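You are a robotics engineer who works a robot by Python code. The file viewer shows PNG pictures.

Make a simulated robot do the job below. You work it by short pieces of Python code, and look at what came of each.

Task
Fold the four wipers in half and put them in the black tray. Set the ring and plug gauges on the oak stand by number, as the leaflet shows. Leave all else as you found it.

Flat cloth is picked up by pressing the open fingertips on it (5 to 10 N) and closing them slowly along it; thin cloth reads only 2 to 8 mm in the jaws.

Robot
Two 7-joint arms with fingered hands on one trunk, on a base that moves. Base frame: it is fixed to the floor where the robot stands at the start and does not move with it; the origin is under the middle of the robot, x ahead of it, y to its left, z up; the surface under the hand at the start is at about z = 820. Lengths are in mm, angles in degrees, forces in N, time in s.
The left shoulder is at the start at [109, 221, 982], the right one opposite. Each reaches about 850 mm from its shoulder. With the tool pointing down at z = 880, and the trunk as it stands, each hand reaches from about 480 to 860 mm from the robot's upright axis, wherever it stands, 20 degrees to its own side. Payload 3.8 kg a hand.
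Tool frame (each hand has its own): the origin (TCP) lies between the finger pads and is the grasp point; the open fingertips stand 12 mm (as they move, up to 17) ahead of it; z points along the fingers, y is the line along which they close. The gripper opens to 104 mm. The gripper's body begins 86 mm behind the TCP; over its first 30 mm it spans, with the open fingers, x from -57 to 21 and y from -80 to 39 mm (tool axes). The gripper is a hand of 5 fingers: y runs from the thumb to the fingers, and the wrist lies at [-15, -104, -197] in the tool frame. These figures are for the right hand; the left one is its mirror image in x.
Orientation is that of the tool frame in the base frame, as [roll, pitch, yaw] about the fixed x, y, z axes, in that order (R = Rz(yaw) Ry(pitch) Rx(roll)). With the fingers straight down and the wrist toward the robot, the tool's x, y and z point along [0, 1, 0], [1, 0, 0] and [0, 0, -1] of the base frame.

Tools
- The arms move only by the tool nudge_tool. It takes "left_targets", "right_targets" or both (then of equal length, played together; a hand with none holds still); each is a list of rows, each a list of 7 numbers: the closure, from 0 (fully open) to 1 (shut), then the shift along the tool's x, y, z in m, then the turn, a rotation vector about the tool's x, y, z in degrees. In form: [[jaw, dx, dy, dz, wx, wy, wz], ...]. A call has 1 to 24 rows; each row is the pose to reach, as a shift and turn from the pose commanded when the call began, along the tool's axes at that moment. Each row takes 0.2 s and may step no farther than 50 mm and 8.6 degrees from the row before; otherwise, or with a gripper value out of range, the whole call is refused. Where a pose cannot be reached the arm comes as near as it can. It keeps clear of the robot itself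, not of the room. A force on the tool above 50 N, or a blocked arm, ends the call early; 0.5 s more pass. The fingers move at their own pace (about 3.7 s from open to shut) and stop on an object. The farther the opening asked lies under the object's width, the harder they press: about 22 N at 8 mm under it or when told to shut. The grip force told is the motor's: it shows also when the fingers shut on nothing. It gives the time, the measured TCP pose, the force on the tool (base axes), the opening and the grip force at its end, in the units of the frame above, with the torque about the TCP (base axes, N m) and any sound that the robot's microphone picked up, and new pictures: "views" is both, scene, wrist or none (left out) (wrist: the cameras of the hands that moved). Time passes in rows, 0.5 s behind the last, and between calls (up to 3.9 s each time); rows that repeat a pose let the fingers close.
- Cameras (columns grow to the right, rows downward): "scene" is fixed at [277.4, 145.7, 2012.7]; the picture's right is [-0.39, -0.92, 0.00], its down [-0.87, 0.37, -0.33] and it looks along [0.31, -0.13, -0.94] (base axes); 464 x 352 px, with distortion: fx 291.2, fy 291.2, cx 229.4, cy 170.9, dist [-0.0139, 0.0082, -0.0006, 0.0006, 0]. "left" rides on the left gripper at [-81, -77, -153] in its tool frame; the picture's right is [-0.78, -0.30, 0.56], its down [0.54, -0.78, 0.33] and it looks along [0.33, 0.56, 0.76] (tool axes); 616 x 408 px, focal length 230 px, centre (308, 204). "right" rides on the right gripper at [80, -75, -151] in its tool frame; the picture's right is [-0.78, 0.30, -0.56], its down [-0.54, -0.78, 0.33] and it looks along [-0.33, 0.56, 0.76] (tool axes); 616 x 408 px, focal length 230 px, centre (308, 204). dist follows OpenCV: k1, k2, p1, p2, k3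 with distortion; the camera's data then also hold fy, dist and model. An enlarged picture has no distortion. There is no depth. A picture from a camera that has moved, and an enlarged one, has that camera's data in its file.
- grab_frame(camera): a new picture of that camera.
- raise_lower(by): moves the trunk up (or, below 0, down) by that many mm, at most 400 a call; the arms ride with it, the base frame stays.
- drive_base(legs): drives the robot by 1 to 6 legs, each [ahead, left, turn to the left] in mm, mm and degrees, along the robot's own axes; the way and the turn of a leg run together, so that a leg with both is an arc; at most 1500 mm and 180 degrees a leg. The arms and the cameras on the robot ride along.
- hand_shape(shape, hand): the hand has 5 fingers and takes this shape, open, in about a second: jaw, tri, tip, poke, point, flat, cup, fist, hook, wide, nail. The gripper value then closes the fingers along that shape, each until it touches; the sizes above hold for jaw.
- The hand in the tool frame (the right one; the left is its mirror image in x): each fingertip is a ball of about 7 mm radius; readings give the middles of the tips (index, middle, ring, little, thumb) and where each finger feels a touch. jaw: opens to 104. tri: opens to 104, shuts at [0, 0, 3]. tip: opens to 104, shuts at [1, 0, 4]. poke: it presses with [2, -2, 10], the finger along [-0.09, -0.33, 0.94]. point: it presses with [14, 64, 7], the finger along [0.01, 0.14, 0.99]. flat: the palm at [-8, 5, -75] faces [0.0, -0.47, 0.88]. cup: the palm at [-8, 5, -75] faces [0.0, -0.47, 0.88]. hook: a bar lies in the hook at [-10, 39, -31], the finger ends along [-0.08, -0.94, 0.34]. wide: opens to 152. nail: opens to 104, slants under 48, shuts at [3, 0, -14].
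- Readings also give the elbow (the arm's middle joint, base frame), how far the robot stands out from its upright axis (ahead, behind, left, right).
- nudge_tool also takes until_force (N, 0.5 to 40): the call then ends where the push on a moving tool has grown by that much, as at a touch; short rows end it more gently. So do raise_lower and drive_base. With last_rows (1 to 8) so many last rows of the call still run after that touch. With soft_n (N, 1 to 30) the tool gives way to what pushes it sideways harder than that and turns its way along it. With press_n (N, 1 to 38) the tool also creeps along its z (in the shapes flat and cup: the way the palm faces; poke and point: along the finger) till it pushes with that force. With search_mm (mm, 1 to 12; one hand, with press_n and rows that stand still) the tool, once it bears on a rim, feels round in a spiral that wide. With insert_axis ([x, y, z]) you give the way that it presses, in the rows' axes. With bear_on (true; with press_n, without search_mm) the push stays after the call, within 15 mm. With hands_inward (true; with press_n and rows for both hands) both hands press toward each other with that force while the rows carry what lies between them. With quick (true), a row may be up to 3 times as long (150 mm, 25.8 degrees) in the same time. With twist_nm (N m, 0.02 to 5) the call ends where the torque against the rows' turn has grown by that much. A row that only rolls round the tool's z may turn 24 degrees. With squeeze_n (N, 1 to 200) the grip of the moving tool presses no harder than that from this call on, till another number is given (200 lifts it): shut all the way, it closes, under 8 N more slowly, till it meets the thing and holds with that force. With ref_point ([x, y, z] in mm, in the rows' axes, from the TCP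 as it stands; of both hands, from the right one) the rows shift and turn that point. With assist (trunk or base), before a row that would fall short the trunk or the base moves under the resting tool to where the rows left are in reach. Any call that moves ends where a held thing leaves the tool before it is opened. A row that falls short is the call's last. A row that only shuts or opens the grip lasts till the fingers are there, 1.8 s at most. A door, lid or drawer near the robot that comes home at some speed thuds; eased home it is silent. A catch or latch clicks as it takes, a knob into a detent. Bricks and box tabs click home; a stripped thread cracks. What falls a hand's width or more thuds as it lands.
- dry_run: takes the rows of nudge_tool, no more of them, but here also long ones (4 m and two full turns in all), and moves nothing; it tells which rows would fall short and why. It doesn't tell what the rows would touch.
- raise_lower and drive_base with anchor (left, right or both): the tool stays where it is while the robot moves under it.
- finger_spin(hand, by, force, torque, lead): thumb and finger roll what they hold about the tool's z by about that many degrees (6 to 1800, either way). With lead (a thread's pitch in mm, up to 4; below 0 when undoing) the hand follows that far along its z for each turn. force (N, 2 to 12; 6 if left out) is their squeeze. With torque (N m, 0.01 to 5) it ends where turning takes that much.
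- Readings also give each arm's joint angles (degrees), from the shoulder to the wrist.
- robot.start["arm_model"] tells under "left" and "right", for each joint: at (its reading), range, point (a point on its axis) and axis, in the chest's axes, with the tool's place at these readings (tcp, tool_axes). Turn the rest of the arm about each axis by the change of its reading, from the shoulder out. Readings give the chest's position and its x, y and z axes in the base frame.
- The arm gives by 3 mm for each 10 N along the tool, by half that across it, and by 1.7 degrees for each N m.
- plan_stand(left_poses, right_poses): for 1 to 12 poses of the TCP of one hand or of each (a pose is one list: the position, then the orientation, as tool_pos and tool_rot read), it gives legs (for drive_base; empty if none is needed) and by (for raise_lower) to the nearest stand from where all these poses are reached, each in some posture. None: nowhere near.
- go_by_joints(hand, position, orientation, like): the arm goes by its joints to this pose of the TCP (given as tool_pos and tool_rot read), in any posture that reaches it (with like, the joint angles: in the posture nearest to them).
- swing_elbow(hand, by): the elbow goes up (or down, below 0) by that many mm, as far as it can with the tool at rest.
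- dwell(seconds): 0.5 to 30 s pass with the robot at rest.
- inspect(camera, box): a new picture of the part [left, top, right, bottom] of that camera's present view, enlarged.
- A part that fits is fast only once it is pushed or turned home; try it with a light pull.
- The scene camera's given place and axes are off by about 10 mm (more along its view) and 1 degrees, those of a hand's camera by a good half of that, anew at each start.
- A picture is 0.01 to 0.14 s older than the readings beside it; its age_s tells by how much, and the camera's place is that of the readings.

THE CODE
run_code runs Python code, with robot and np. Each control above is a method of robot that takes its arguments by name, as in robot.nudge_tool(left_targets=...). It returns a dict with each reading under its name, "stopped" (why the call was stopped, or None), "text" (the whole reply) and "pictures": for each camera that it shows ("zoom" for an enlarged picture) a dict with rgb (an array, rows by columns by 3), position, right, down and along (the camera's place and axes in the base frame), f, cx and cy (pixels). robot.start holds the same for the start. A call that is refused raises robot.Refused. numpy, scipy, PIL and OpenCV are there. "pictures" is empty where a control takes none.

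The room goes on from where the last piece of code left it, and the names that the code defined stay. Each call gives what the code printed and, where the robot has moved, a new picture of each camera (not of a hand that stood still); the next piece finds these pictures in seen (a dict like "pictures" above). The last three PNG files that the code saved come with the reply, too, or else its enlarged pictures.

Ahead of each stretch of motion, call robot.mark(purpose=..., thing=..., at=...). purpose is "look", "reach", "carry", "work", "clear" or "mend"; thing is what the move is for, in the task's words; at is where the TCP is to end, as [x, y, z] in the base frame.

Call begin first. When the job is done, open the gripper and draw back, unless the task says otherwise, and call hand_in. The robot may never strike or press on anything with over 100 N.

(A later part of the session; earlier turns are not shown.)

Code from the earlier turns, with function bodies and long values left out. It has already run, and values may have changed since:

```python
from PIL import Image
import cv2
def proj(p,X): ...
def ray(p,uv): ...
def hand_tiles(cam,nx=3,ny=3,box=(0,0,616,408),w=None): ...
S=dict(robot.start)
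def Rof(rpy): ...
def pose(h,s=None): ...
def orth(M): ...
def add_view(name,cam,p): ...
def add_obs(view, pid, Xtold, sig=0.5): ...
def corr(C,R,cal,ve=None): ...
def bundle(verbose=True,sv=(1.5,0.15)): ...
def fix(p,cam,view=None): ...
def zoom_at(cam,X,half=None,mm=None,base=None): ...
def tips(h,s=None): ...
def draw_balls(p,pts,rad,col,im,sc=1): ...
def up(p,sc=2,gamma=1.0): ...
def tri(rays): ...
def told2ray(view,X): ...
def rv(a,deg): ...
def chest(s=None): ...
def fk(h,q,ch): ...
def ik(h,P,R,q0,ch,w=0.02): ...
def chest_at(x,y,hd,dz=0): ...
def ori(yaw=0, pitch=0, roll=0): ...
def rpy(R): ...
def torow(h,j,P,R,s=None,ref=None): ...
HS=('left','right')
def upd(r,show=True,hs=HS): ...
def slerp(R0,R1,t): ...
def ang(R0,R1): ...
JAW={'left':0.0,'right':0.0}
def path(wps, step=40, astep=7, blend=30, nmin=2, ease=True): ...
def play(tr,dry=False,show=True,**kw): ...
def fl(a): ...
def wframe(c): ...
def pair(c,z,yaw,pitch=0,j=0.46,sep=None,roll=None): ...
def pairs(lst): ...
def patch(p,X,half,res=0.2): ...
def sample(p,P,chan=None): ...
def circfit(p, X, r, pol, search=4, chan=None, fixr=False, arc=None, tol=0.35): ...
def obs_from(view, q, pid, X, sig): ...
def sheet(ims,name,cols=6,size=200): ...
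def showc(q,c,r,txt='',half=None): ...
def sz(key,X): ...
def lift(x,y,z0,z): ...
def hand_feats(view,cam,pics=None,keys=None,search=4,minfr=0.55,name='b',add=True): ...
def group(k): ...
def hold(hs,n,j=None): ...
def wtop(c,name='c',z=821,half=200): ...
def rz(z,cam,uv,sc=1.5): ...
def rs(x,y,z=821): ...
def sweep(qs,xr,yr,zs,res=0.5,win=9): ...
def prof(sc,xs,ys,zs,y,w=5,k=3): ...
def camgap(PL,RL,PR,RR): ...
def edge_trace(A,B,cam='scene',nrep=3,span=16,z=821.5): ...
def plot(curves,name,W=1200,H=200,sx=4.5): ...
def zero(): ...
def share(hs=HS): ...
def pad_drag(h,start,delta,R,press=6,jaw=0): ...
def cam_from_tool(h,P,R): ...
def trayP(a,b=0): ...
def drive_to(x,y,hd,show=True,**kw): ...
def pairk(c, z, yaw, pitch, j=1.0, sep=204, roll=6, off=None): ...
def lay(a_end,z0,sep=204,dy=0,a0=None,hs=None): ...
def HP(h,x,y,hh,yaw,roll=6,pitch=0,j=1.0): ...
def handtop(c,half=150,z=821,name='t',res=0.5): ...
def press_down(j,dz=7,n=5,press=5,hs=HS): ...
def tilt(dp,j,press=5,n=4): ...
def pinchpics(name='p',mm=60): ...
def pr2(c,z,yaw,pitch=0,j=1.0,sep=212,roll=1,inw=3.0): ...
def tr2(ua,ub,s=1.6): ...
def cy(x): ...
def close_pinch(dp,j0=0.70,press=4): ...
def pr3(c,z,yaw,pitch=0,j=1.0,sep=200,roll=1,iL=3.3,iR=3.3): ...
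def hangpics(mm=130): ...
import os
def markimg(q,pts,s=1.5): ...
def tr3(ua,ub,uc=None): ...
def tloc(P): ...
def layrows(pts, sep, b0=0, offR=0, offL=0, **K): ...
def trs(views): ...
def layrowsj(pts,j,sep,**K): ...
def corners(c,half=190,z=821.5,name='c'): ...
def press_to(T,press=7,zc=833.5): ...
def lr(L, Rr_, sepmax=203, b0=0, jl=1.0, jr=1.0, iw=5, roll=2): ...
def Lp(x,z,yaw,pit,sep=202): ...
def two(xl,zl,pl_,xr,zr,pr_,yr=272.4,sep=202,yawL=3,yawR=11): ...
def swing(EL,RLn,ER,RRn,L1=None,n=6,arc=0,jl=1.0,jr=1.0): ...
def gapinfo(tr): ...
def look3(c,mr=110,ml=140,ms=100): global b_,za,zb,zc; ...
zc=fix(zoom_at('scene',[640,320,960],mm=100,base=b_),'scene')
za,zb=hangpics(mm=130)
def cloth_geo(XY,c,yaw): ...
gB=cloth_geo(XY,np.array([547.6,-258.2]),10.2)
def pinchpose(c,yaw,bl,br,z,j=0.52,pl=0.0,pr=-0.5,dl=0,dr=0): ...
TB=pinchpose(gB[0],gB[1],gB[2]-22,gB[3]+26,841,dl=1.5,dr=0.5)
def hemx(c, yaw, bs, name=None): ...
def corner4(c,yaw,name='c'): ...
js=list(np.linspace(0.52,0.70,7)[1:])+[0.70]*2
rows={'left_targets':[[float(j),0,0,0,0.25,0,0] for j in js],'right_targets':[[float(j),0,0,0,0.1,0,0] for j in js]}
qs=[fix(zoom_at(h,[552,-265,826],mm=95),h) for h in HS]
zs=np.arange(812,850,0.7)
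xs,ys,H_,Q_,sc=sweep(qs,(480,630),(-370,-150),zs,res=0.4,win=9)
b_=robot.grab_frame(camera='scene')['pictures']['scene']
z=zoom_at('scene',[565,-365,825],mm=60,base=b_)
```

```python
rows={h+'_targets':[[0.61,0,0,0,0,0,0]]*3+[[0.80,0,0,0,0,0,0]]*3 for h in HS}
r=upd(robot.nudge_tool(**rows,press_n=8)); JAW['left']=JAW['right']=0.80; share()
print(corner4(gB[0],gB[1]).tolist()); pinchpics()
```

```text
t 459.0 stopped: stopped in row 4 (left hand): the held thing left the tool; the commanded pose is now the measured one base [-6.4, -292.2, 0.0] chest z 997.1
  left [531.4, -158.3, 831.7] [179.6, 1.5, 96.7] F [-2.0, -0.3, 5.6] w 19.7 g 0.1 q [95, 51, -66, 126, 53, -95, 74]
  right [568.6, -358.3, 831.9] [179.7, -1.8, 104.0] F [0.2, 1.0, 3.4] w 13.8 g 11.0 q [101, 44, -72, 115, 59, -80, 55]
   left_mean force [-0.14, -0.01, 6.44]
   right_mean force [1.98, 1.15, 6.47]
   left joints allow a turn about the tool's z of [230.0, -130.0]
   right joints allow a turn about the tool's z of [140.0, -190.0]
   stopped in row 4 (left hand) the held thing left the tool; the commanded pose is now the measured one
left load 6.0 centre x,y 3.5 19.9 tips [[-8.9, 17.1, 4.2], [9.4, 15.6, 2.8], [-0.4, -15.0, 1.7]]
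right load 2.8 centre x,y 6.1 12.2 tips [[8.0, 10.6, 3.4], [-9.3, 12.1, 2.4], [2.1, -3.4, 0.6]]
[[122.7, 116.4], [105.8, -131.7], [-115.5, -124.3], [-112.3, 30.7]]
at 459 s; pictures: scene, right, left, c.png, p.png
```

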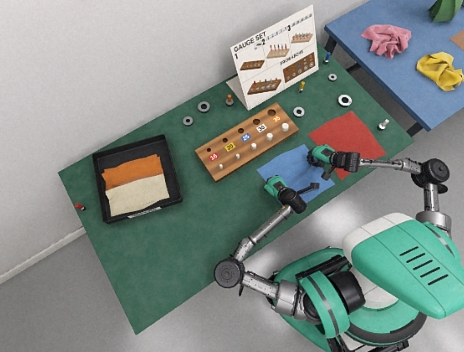

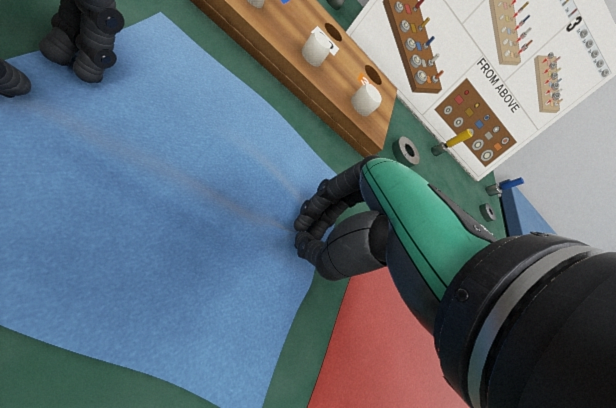

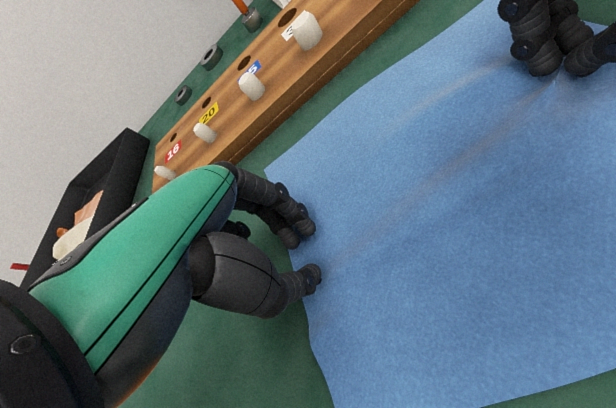

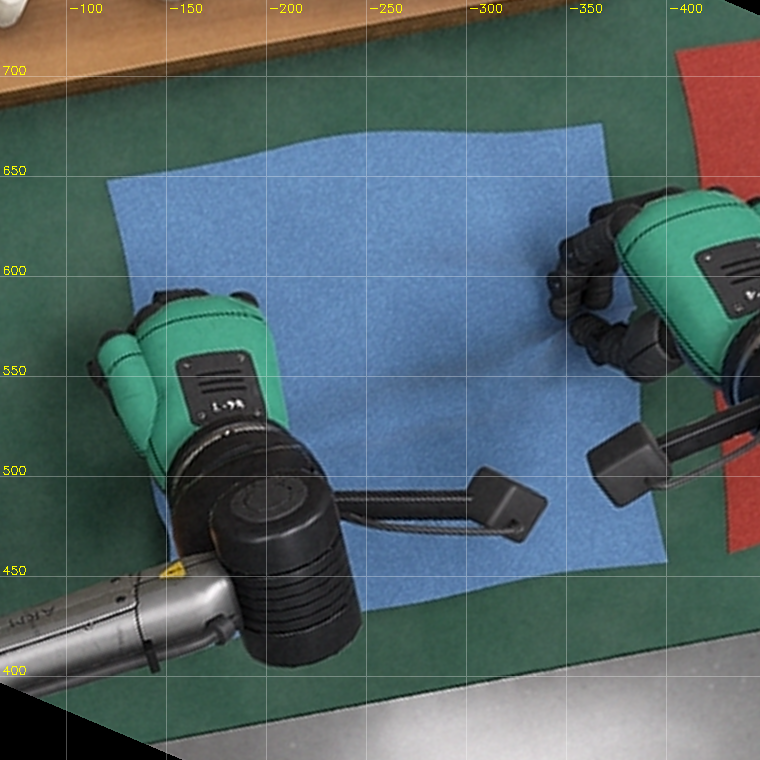

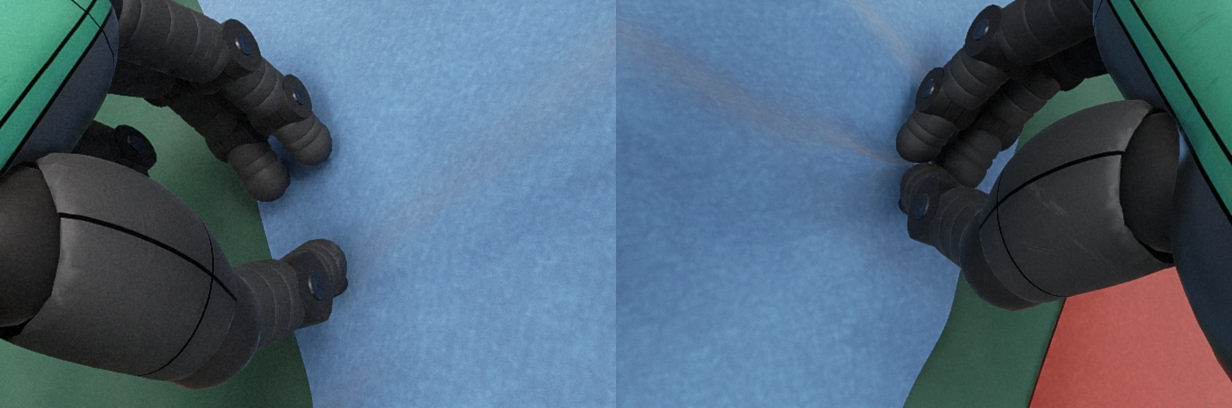

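```python
r=upd(robot.nudge_tool(right_targets=[[0.8,0,0,0,0,0,0]]+[[1.0,0,0,0,0,0,0]]*4,press_n=4),True,['right']); JAW['right']=1.0; share(['right'])
print(corner4(gB[0],gB[1]).tolist())
p,R=pose('right')
ims=[zoom_at('right',p+[0,0,-4],mm=35)['rgb'],zoom_at('left',p+[0,0,-4],mm=45)['rgb']]
Image.fromarray(np.hstack([np.array(Image.fromarray(i).resize((616,408))) for i in ims])).save('p.png')
```

```text
t 460.9 stopped: None base [-6.4, -292.1, 0.0] chest z 997.1
  right [568.6, -358.4, 831.8] [179.7, -1.8, 104.1] F [-1.0, 0.7, 4.1] w 5.4 g 22.4 q [101, 44, -72, 115, 59, -80, 55]
   left_mean force [1.24, -0.75, 6.39]
   right_mean force [-0.2, 1.04, 3.91]
   right joints allow a turn about the tool's z of [140.0, -190.0]
right load 3.5 centre x,y 15.9 4.4 tips [[9.9, 8.3, 3.3], [-9.4, 7.4, 1.7], [1.3, -4.6, 1.4]]
[[124.3, 114.1], [101.3, -134.4], [-114.0, -124.6], [-112.4, 30.2]]
at 461 s; pictures: scene, right, c.png, p.png
```

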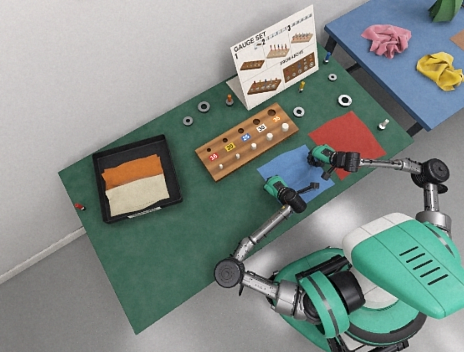

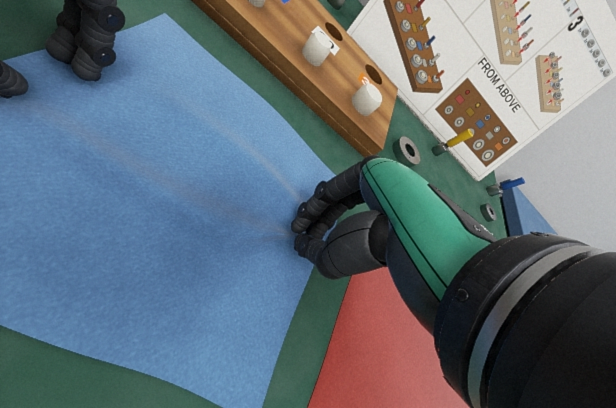

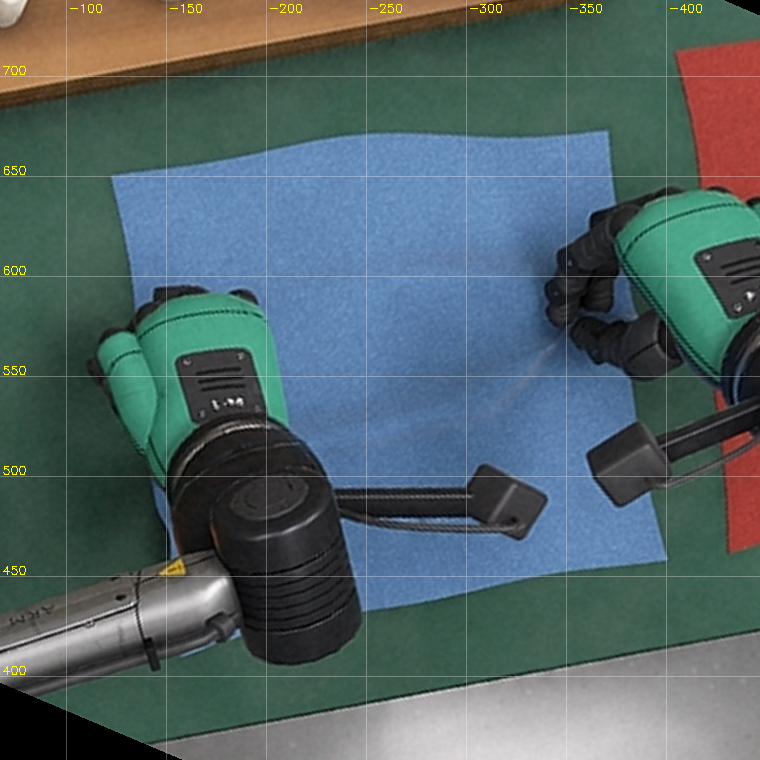

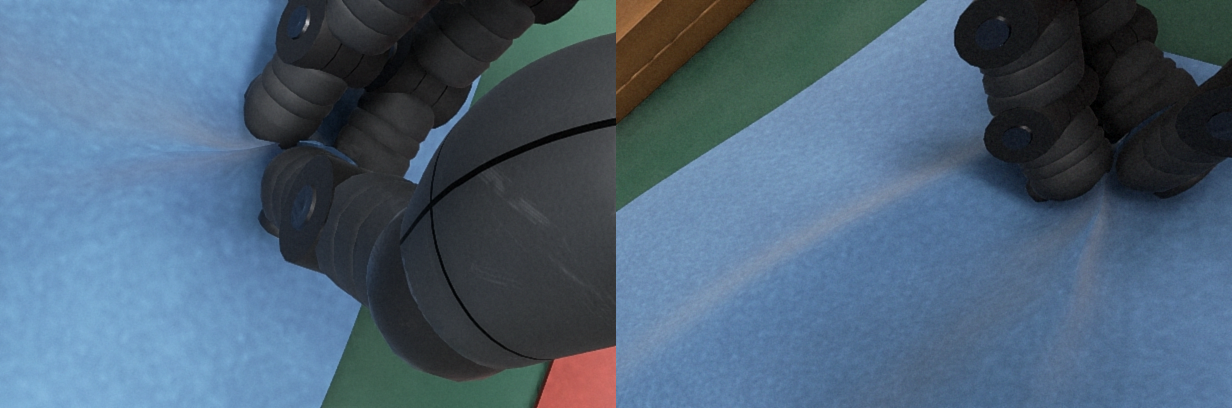

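```python
import inspect as _i
print(pose('left'),pose('right'),JAW)
```

```text
(array([ 532.7, -158.4,  832.7]), array([[-0.1,  1. ,  0. ],
       [ 1. ,  0.1, -0. ],
       [-0. ,  0. , -1. ]])) (array([ 568.6, -358.4,  831.8]), array([[-0.2,  1. , -0. ],
       [ 1. ,  0.2,  0. ],
       [ 0. ,  0. , -1. ]])) {'left': 0.8, 'right': 1.0}
at 461 s; pictures: none, as the robot has not moved
```

```python
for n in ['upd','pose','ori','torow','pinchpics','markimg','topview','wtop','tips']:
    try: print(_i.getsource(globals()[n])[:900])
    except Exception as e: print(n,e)
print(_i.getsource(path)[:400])
look3(np.array([555,-270,822.]),mr=170,ml=170,ms=200)
```

```text
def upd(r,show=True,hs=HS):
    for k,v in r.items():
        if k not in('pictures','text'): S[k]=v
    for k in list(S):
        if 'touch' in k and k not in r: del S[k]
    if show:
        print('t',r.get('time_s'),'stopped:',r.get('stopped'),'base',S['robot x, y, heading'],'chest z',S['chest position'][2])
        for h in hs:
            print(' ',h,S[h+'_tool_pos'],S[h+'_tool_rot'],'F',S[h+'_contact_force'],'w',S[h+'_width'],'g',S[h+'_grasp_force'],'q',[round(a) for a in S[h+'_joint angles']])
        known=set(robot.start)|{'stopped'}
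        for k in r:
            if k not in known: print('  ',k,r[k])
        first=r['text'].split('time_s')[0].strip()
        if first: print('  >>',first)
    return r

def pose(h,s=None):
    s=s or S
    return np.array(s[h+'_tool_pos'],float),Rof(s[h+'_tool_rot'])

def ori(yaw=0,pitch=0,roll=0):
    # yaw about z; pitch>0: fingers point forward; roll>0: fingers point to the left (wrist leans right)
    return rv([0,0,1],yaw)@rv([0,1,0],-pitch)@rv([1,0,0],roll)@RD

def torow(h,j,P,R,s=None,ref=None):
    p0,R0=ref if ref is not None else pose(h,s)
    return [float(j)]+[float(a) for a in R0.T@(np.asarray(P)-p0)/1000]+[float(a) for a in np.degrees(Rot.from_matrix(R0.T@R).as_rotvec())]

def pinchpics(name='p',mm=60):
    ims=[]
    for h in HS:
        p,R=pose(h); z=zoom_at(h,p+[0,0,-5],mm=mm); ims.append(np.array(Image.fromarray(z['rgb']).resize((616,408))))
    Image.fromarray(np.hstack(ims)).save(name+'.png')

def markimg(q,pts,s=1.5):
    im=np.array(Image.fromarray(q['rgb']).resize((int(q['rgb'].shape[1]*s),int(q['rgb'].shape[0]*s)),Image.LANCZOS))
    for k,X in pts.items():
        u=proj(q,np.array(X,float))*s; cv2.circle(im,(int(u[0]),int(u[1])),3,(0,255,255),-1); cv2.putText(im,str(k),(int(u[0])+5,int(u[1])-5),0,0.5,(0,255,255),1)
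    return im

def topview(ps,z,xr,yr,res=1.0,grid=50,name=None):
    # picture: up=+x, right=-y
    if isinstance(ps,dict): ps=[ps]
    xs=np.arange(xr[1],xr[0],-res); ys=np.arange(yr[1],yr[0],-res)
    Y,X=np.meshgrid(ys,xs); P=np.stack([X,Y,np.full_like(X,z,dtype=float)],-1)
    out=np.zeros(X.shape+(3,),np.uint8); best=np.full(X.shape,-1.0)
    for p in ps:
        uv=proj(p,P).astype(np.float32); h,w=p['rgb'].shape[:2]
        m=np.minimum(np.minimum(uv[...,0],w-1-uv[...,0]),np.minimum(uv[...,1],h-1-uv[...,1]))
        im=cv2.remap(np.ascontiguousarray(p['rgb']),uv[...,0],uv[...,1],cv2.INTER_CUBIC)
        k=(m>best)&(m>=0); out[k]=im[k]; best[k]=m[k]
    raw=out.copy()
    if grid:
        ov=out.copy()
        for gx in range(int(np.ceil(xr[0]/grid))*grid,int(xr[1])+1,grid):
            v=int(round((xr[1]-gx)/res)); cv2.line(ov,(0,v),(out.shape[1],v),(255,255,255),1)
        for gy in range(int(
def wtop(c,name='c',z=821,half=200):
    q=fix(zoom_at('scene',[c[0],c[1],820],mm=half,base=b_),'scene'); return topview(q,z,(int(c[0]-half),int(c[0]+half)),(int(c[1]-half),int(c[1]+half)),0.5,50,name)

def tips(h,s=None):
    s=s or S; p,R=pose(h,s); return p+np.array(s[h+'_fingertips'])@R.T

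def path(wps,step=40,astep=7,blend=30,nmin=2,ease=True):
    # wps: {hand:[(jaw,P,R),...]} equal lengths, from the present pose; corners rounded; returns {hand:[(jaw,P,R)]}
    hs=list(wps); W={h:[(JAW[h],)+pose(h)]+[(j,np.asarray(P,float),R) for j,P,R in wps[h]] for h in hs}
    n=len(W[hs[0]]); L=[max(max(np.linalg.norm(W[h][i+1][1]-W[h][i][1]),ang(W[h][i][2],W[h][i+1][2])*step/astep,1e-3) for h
at 461 s; pictures: p.png, s.png
```

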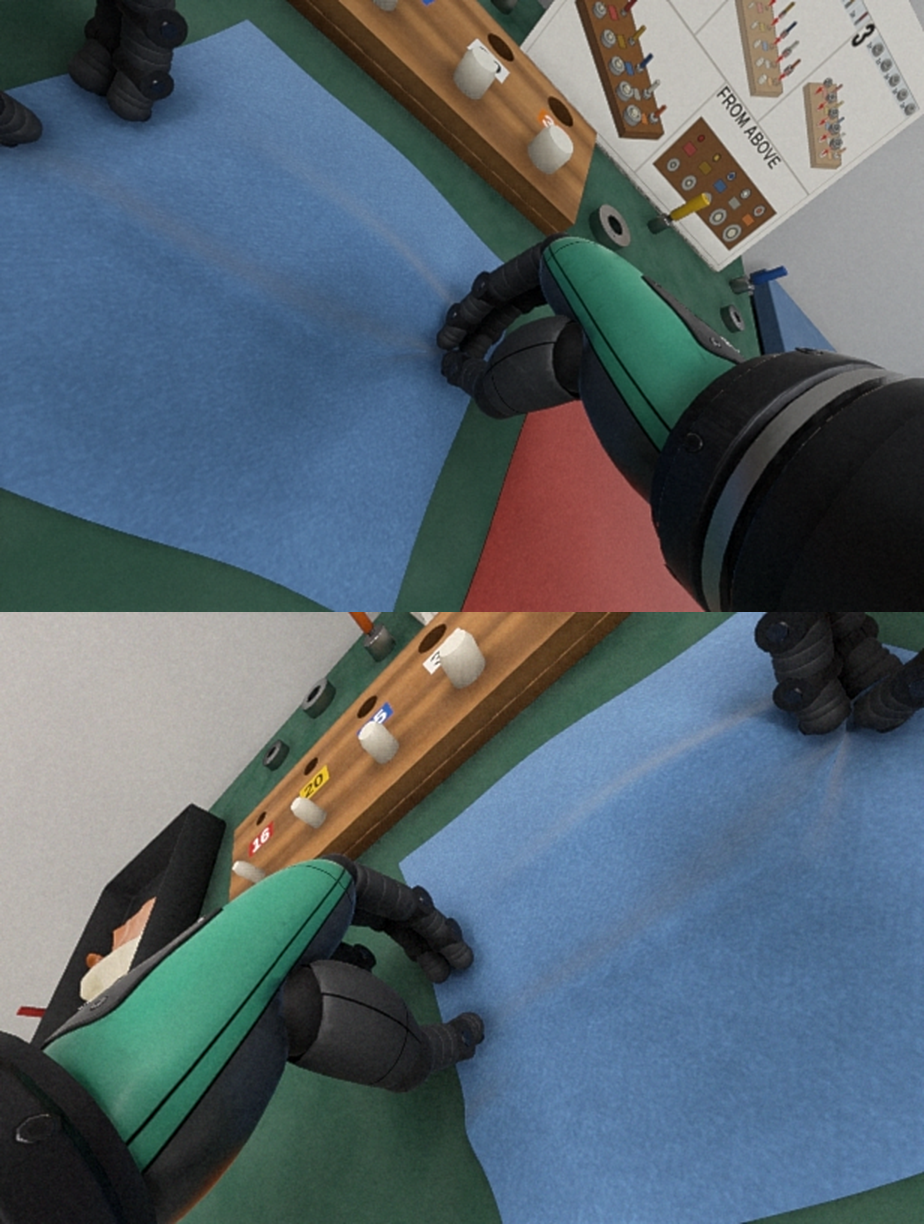

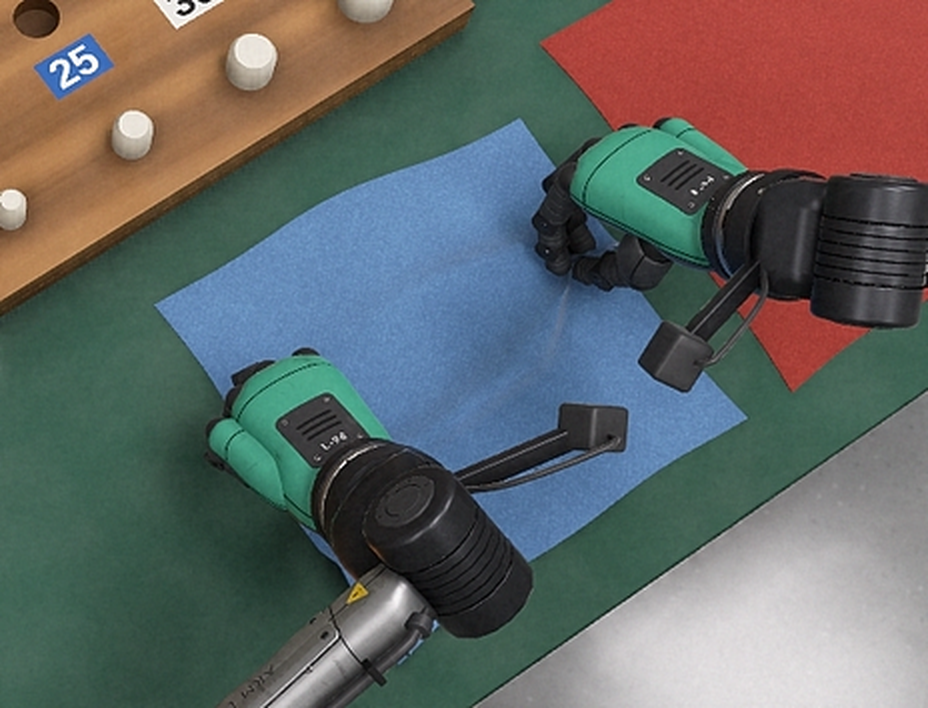

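```python
pl,Rl=pose('left'); pr,Rr=pose('right')
PRn=np.array([590,-310,1130.]); RRn=ori(14,5,-18)
wp={'left':[(0.8,pl+[0,0,32],Rl),(0.6,np.array([538,-120,920.]),ori(5,0,-20)),(0.14,np.array([580,-135,995.]),ori(4,0,-56))],
    'right':[(1.0,pr+[0,0,16],Rr),(1.0,np.array([566,-340,955.]),ori(14,2,-6)),(1.0,PRn,RRn)]}
tr=path(wp,step=24,astep=6,blend=14); gapinfo(tr)
print([(round(j,2),P.round().tolist()) for j,P,R in tr['left']][:6])
play(tr,dry=True)
```

```text
16 gap [18, 19, 27, 38, 49, 61, 73, 80, 87, 94, 102, 111, 121, 131, 140, 144]
[(np.float64(0.8), [533.0, -158.0, 841.0]), (np.float64(0.8), [533.0, -158.0, 857.0]), (np.float64(0.77), [533.0, -153.0, 872.0]), (np.float64(0.73), [535.0, -145.0, 884.0]), (np.float64(0.69), [536.0, -137.0, 895.0]), (np.float64(0.65), [537.0, -129.0, 907.0])]
['every row is in reach']
at 461 s; pictures: scene
```

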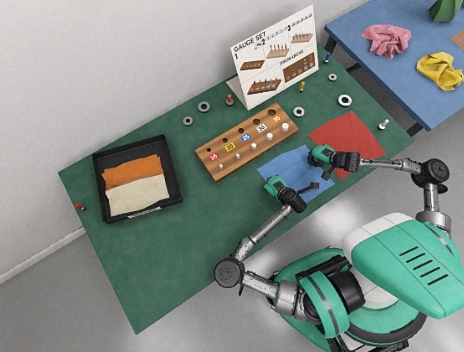

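```python
robot.mark(purpose='work',thing='blue wiper',at=[590,-310,1130])
r=play(tr); print(S['right_fingertips'])
```

```text
t 464.7 stopped: None base [-6.3, -292.2, 0.0] chest z 1000.0
  left [580.9, -134.8, 990.8] [-179.5, 55.8, 94.4] F [-0.1, -0.1, -0.8] w 90.2 g 0.0 q [82, 69, -39, 114, 94, -52, 64]
  right [591.4, -310.2, 1128.0] [174.7, 18.1, 102.2] F [0.3, 0.4, 0.7] w 4.1 g 22.1 q [136, 12, -67, 75, 64, -106, 34]
   left joints allow a turn about the tool's z of [150.0, -150.0]
   right joints allow a turn about the tool's z of [70.0, -80.0]
[[8.9, 6.9, 3.2], [-8.3, 6.9, 1.9], [-24.4, -3.9, -64.7], [-37.1, -5.5, -70.6], [1.0, -3.0, 1.1]]
at 465 s; pictures: scene, right, left
```

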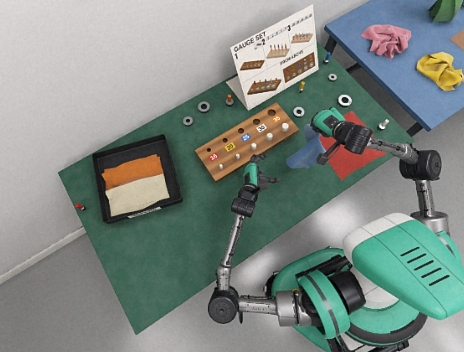

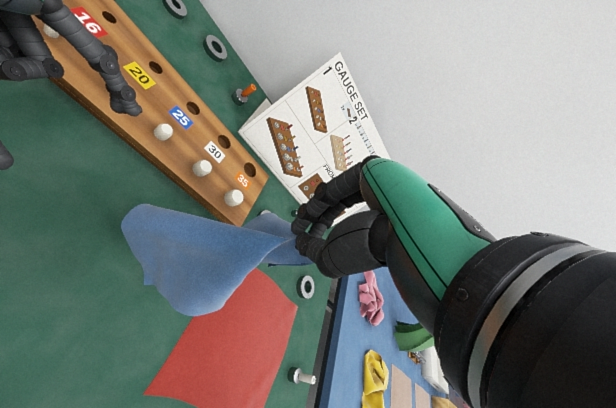

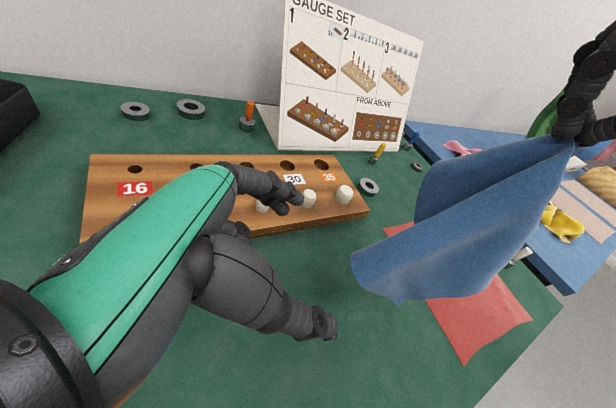

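```python
look3([570,-265,975],mr=130,ml=140,ms=120)
```

```text
at 468 s; pictures: p.png, s.png
```

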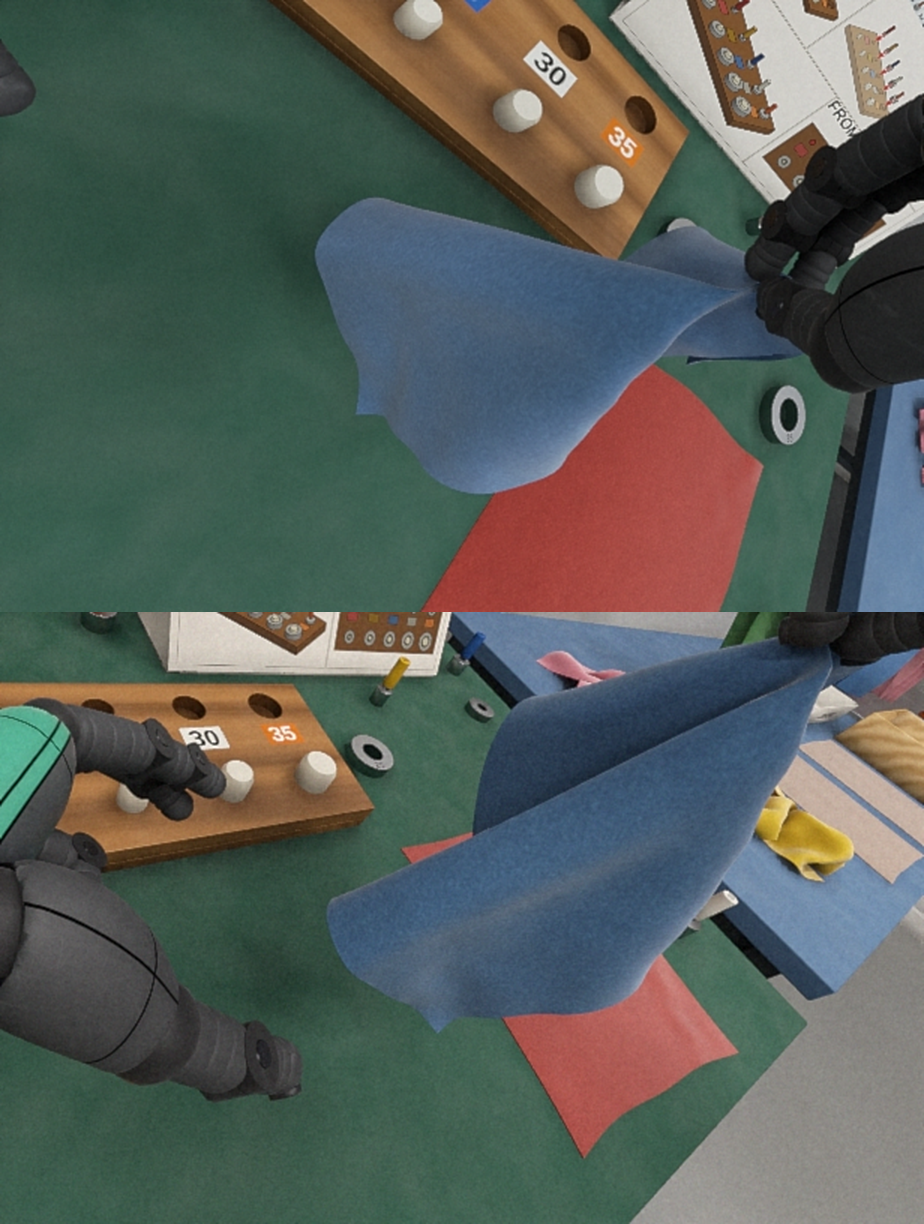

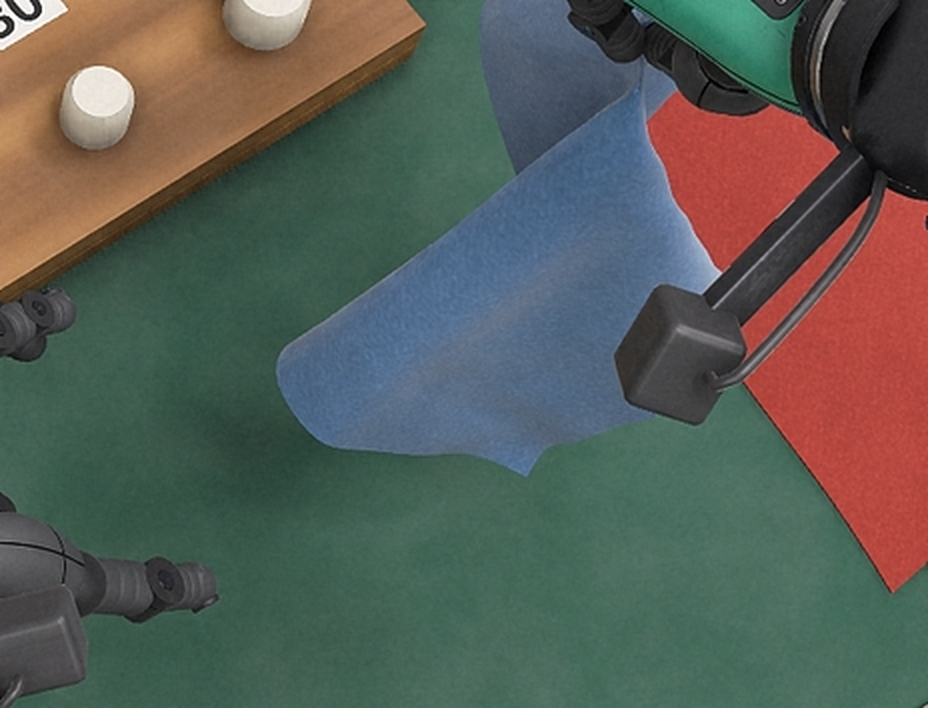

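```python
from scipy import ndimage as ndi
def cmask(q,col,s):
    im=np.array(Image.fromarray(q['rgb']).resize((int(q['rgb'].shape[1]*s),int(q['rgb'].shape[0]*s)),Image.LANCZOS)).astype(float)
    im=cv2.GaussianBlur(im,(0,0),1.2); r_,g_,bl_=im[...,0],im[...,1],im[...,2]
    return (bl_-g_>6)&(bl_-r_>10) if col=='blue' else (r_-g_>12)
def sdist(m): return ndi.distance_transform_edt(m)-ndi.distance_transform_edt(~m)
def edge3(src,s_src,start,others,col,n=60,stepx=8,rev=False,tr_=(120,420)):
    m=cmask(src,col,s_src); cs,_=cv2.findContours(m.astype(np.uint8),cv2.RETR_EXTERNAL,cv2.CHAIN_APPROX_NONE)
    c=max(cs,key=len)[:,0,:].astype(float); c=min([k[:,0,:].astype(float) for k in cs if len(k)>200],key=lambda k:np.linalg.norm(k-start,axis=1).min())
    if rev: c=c[::-1]
    i=np.argmin(np.linalg.norm(c-start,axis=1)); c=np.roll(c,-i,0)[:n*stepx:stepx]
    D=[sdist(cmask(q,col,s)) for q,s in others]; out=[]
    for u in c:
        d=ray(src,u/s_src); ts=np.arange(*tr_,0.5); X=src['position']+ts[:,None]*d; res=[]
        for (q,s),Dq in zip(others,D):
            uv=proj(q,X)*s; v=ndi.map_coordinates(Dq,[uv[:,1],uv[:,0]],order=1,mode='constant',cval=-50)
            k=np.where(np.sign(v[1:])!=np.sign(v[:-1]))[0]; res.append([float(ts[j]) for j in k])
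        out.append((u,d,res))
    return out
X,e=trs([(za,(357,413),1.5),(zb,(438,419),1.5),(zc,(527,476),2)]); print('NL',X.round(1),e, np.linalg.norm(X-zb['position']), np.linalg.norm(X-pose('right')[0]))
NLc=X
E_=edge3(zb,1.5,np.array([438,419]),[(za,1.5),(zc,2)],'blue',n=26,rev=True)
for u,d,res in E_: print(u,res)
```

```text
NL [ 544.7 -302.7  875.9] [0.9053913370467255, 1.3564994908516141, 1.0650887392333441] 357.3385135022486 256.46712800633327
[438. 419.] [[], []]
[431. 413.] [[355.5, 369.0], [362.5, 373.0]]
[424. 405.] [[350.5, 388.0, 406.0], [357.5, 398.0]]
[417. 397.] [[344.0], [351.0]]
[410. 392.] [[340.5], [349.0]]
[402. 388.] [[335.0], [345.0]]
[394. 385.] [[323.0], [333.5, 334.5, 337.0]]
[386. 382.] [[318.0], [328.5]]
[378. 377.] [[309.0], [318.0]]
[370. 372.] [[301.5], [311.5]]
[362. 367.] [[294.5], [305.0]]
[354. 362.] [[286.5], [296.0]]
[346. 355.] [[280.5], [287.5]]
[341. 347.] [[277.0], [283.0]]
[337. 339.] [[275.5], [280.5]]
[333. 331.] [[275.5], [280.5]]
[331. 323.] [[275.0], [278.0]]
[328. 315.] [[275.0], [279.5]]
[327. 307.] [[275.0], [277.5]]
[327. 299.] [[275.0], [275.5]]
[330. 291.] [[275.5], [271.5, 355.0]]
[338. 285.] [[273.5], [257.0, 327.5]]
[346. 282.] [[269.5], [243.0, 330.0]]
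[354. 279.] [[266.0], [232.0, 335.5]]
[362. 275.] [[264.0], [221.0, 327.5]]
[370. 272.] [[260.5], [211.0, 331.0]]
at 468 s; pictures: none, as the robot has not moved
```

```python
pr=pose('right')[0]
pts=[NLc]
for u,d,res in E_[1:21]:
    t=0.5*(res[0][0]+res[1][0]); pts.append(zb['position']+d*t)
pts=np.array(pts); sm=np.array([pts[max(0,i-1):i+2].mean(0) if 0<i<len(pts)-1 else pts[i] for i in range(len(pts))])
s_=np.concatenate([[0],np.cumsum(np.linalg.norm(np.diff(sm,axis=0),axis=1))])
for p,s in zip(sm,s_): print(p.round(1),round(s),round(np.linalg.norm(p-pr)), round(np.hypot(226,125-s)))
ims=[zoom_at('left',[570,-235,930],mm=55)['rgb'],zoom_at('right',[570,-235,930],mm=55)['rgb']]
Image.fromarray(np.vstack([np.array(Image.fromarray(i).resize((924,612),Image.LANCZOS)) for i in ims])).save('p.png')
```

```text
[ 544.7 -302.7  875.9] 0 256 258
[ 548.2 -300.1  875. ] 4 257 256
[ 552.1 -295.9  876.4] 10 255 253
[ 556.1 -290.7  879. ] 17 252 250
[ 559.4 -285.3  881.2] 24 250 247
[ 561.5 -278.4  884.5] 32 247 244
[ 563.1 -270.9  888.1] 41 245 241
[ 564.5 -262.4  893.1] 50 241 238
[ 566.4 -255.1  897.2] 59 239 235
[ 568.3 -247.5  902. ] 68 236 233
[ 570.2 -240.2  906.5] 77 233 231
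[ 572.2 -233.   911.4] 86 231 229
[ 574.6 -226.9  916.1] 94 228 228
[ 577.7 -222.6  919.6] 100 226 227
[ 581.3 -220.3  921.7] 105 225 227
[ 584.9 -218.7  923.5] 109 224 227
[ 588.8 -217.8  924.7] 114 223 226
[ 592.4 -217.1  926.4] 118 222 226
[ 596.  -216.8  928.2] 122 221 226
[ 599.  -216.7  931.1] 126 218 226
[ 601.7 -217.1  934.6] 130 215 226
at 468 s; pictures: p.png
```

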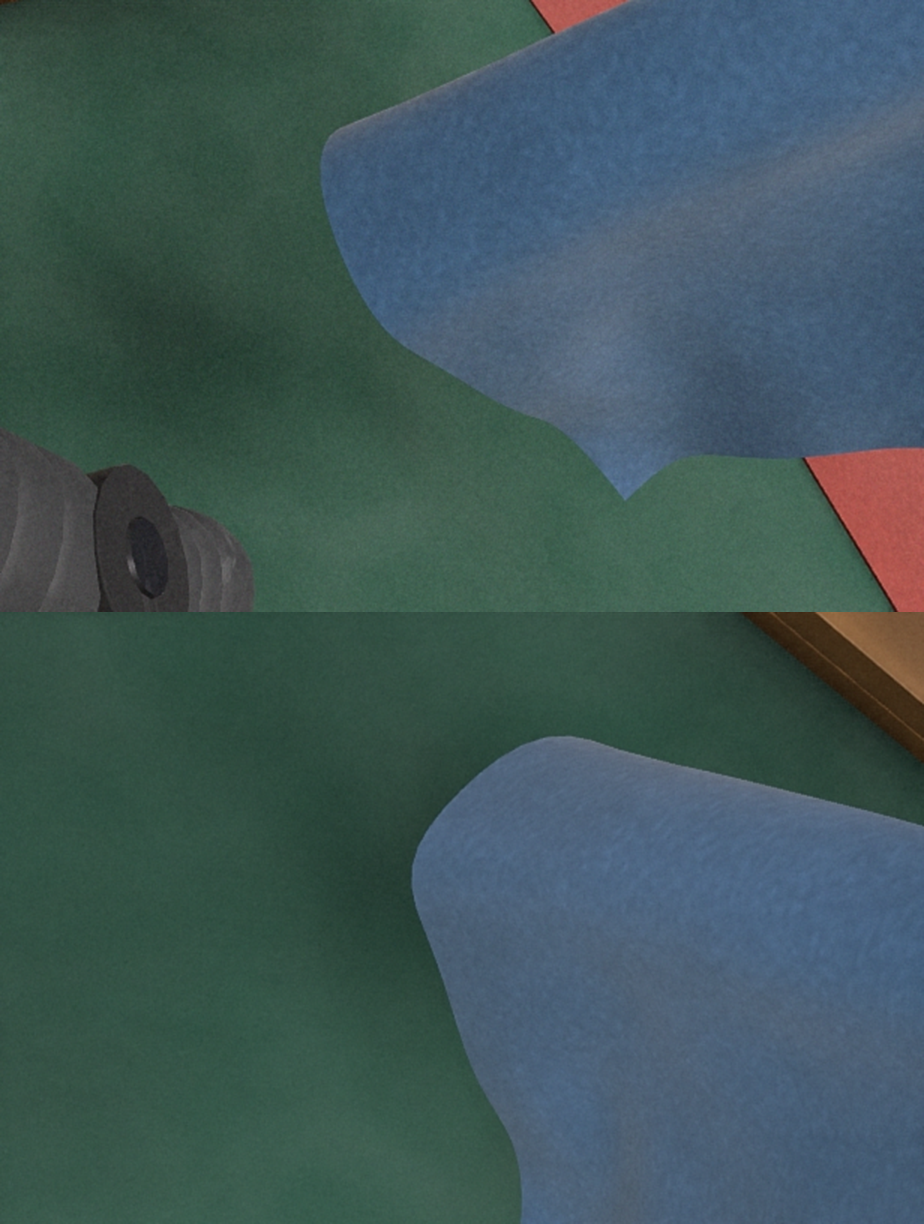

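```python
t_=pose('right')[0]-np.array([595,-216,926.]); t_/=np.linalg.norm(t_)
n_=np.array([0.97,-0.17,0.0]); n_-=t_*(n_@t_); n_/=np.linalg.norm(n_); z_=np.cross(t_,n_); z_*=-np.sign(z_[1])
Rg=np.column_stack([np.cross(n_,z_),n_,z_]); G=np.array([590.5,-248,932.])
print(n_,z_,Rg[:,0])
robot.mark(purpose='reach',thing='blue wiper',at=[round(a) for a in G])
tr=path({'left':[(0.14,G-z_*60,Rg),(0.14,G-z_*3,Rg)]},step=22,astep=6,blend=18)
print(len(tr['left']),[round(camgap(b[1],b[2],*pose('right'))) for b in tr['left']])
print(ik('left',G,Rg,np.array(S['left_joint angles']),chest()))
for nm,v in [('cam',[-81,-77,-153]),('little',[45,60,-20]),('body',[58,39,-86]),('wrist',[15,-104,-197])]: print(nm,(G+Rg@v).round())
play(tr,dry=True)
```

```text
[ 1.  -0.1 -0.1] [-0.2 -0.9 -0.4] [ 0.   0.4 -0.9]
8 [145, 150, 157, 166, 166, 161, 159, 158]
(array([ 76.9,  51.6, -46. , 107.5,  94.1, -45. ,  57.6]), np.float64(0.0020468449415658005), np.float64(0.0010600298364433199))
cam [ 537. -134. 1074.]
little [ 654. -220.  897.]
body [ 643. -152.  914.]
wrist [ 519.  -50. 1006.]
['every row is in reach']
at 468 s; pictures: scene
```

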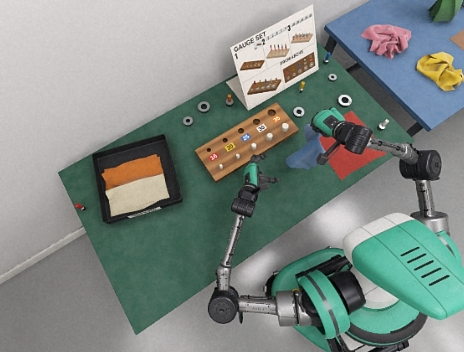

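```python
r=play(tr)
```

```text
t 470.1 stopped: None base [-6.3, -292.2, 0.0] chest z 997.7
  left [590.3, -245.7, 934.3] [-173.4, 65.1, 87.3] F [-0.3, 0.0, -0.7] w 90.5 g 0.0 q [78, 52, -47, 108, 95, -45, 57]
   left joints allow a turn about the tool's z of [140.0, -140.0]
at 470 s; pictures: scene, left
```

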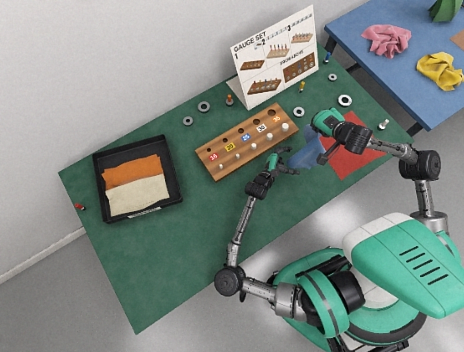

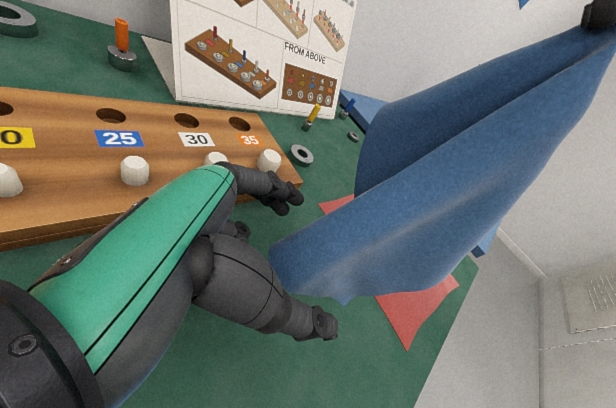

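```python
p,R=pose('left'); look3(p,mr=70,ml=75,ms=70)
tp=tips('left'); pts={'i':tp[0],'m':tp[1],'t':tp[4],'G':p+R[:,2]*3}
Image.fromarray(np.vstack([markimg(za,pts),markimg(zb,pts)])).save('p.png'); print(tp[[0,1,4]].round(1).tolist())
```

```text
[[640.3, -260.7, 938.0], [640.8, -252.8, 922.6], [537.2, -240.1, 935.8]]
at 471 s; pictures: s.png, p.png
```

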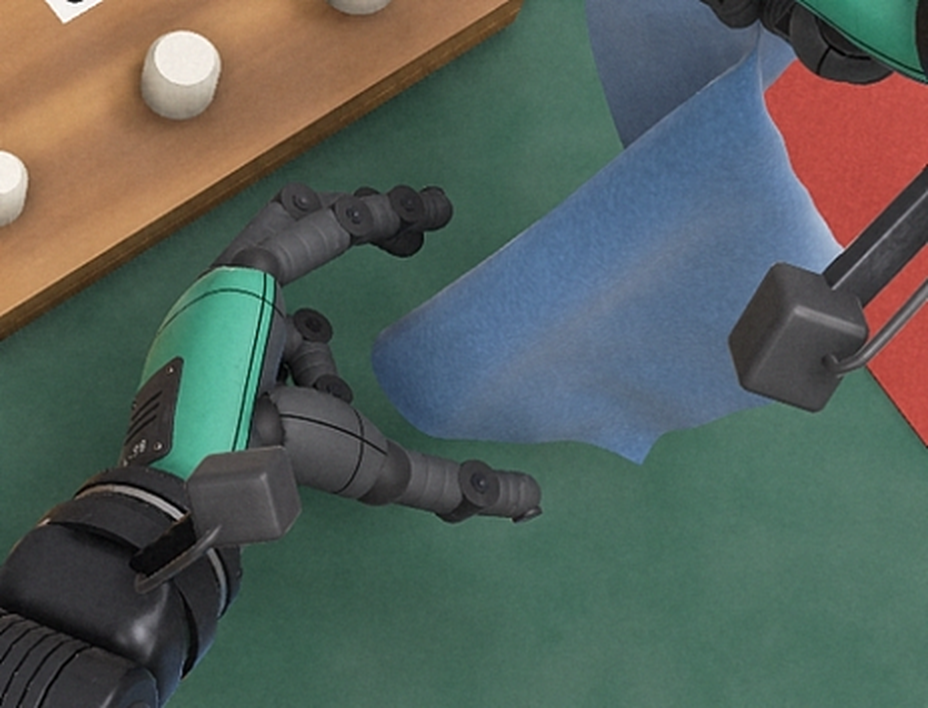

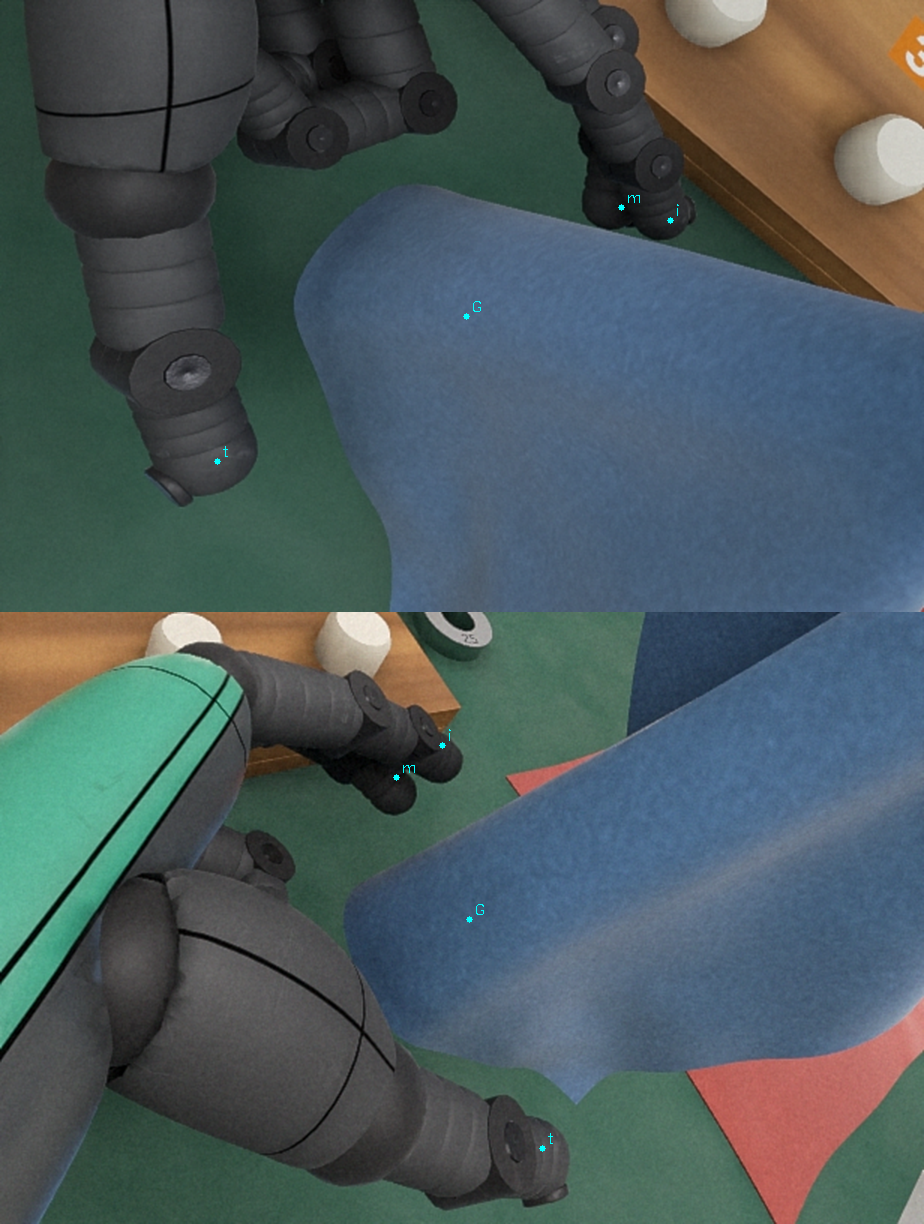

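```python
robot.mark(purpose='work',thing='blue wiper',at=[590,-246,934])
rows=[[0.2,0,0.001,0,2,0,0],[0.25,0,0.001,0,4,0,0],[1.0,0,0.001,0,5,0,0]]+[[1.0,0,0.001,0,5,0,0]]*9
r=upd(robot.nudge_tool(left_targets=rows),True,['left']); JAW['left']=1.0; print(S['left_fingertips'])
p,R=pose('left'); look3(p,mr=80,ml=80,ms=70)
```

```text
t 473.7 stopped: None base [-6.3, -292.2, 0.0] chest z 997.7
  left [592.3, -246.1, 934.0] [-168.1, 65.1, 87.5] F [0.1, -0.3, -0.7] w 29.7 g 0.0 q [79, 49, -46, 102, 102, -50, 50]
   left_mean force [0.04, -0.14, -0.71]
   right_mean force [-0.06, 0.21, 0.44]
   left joints allow a turn about the tool's z of [130.0, -130.0]
[[-8.5, 20.2, 4.6], [9.5, 13.7, 3.5], [24.8, -7.2, -55.2], [37.0, -7.9, -61.6], [0.2, -29.6, 3.5]]
at 476 s; pictures: scene, left, p.png, s.png
```

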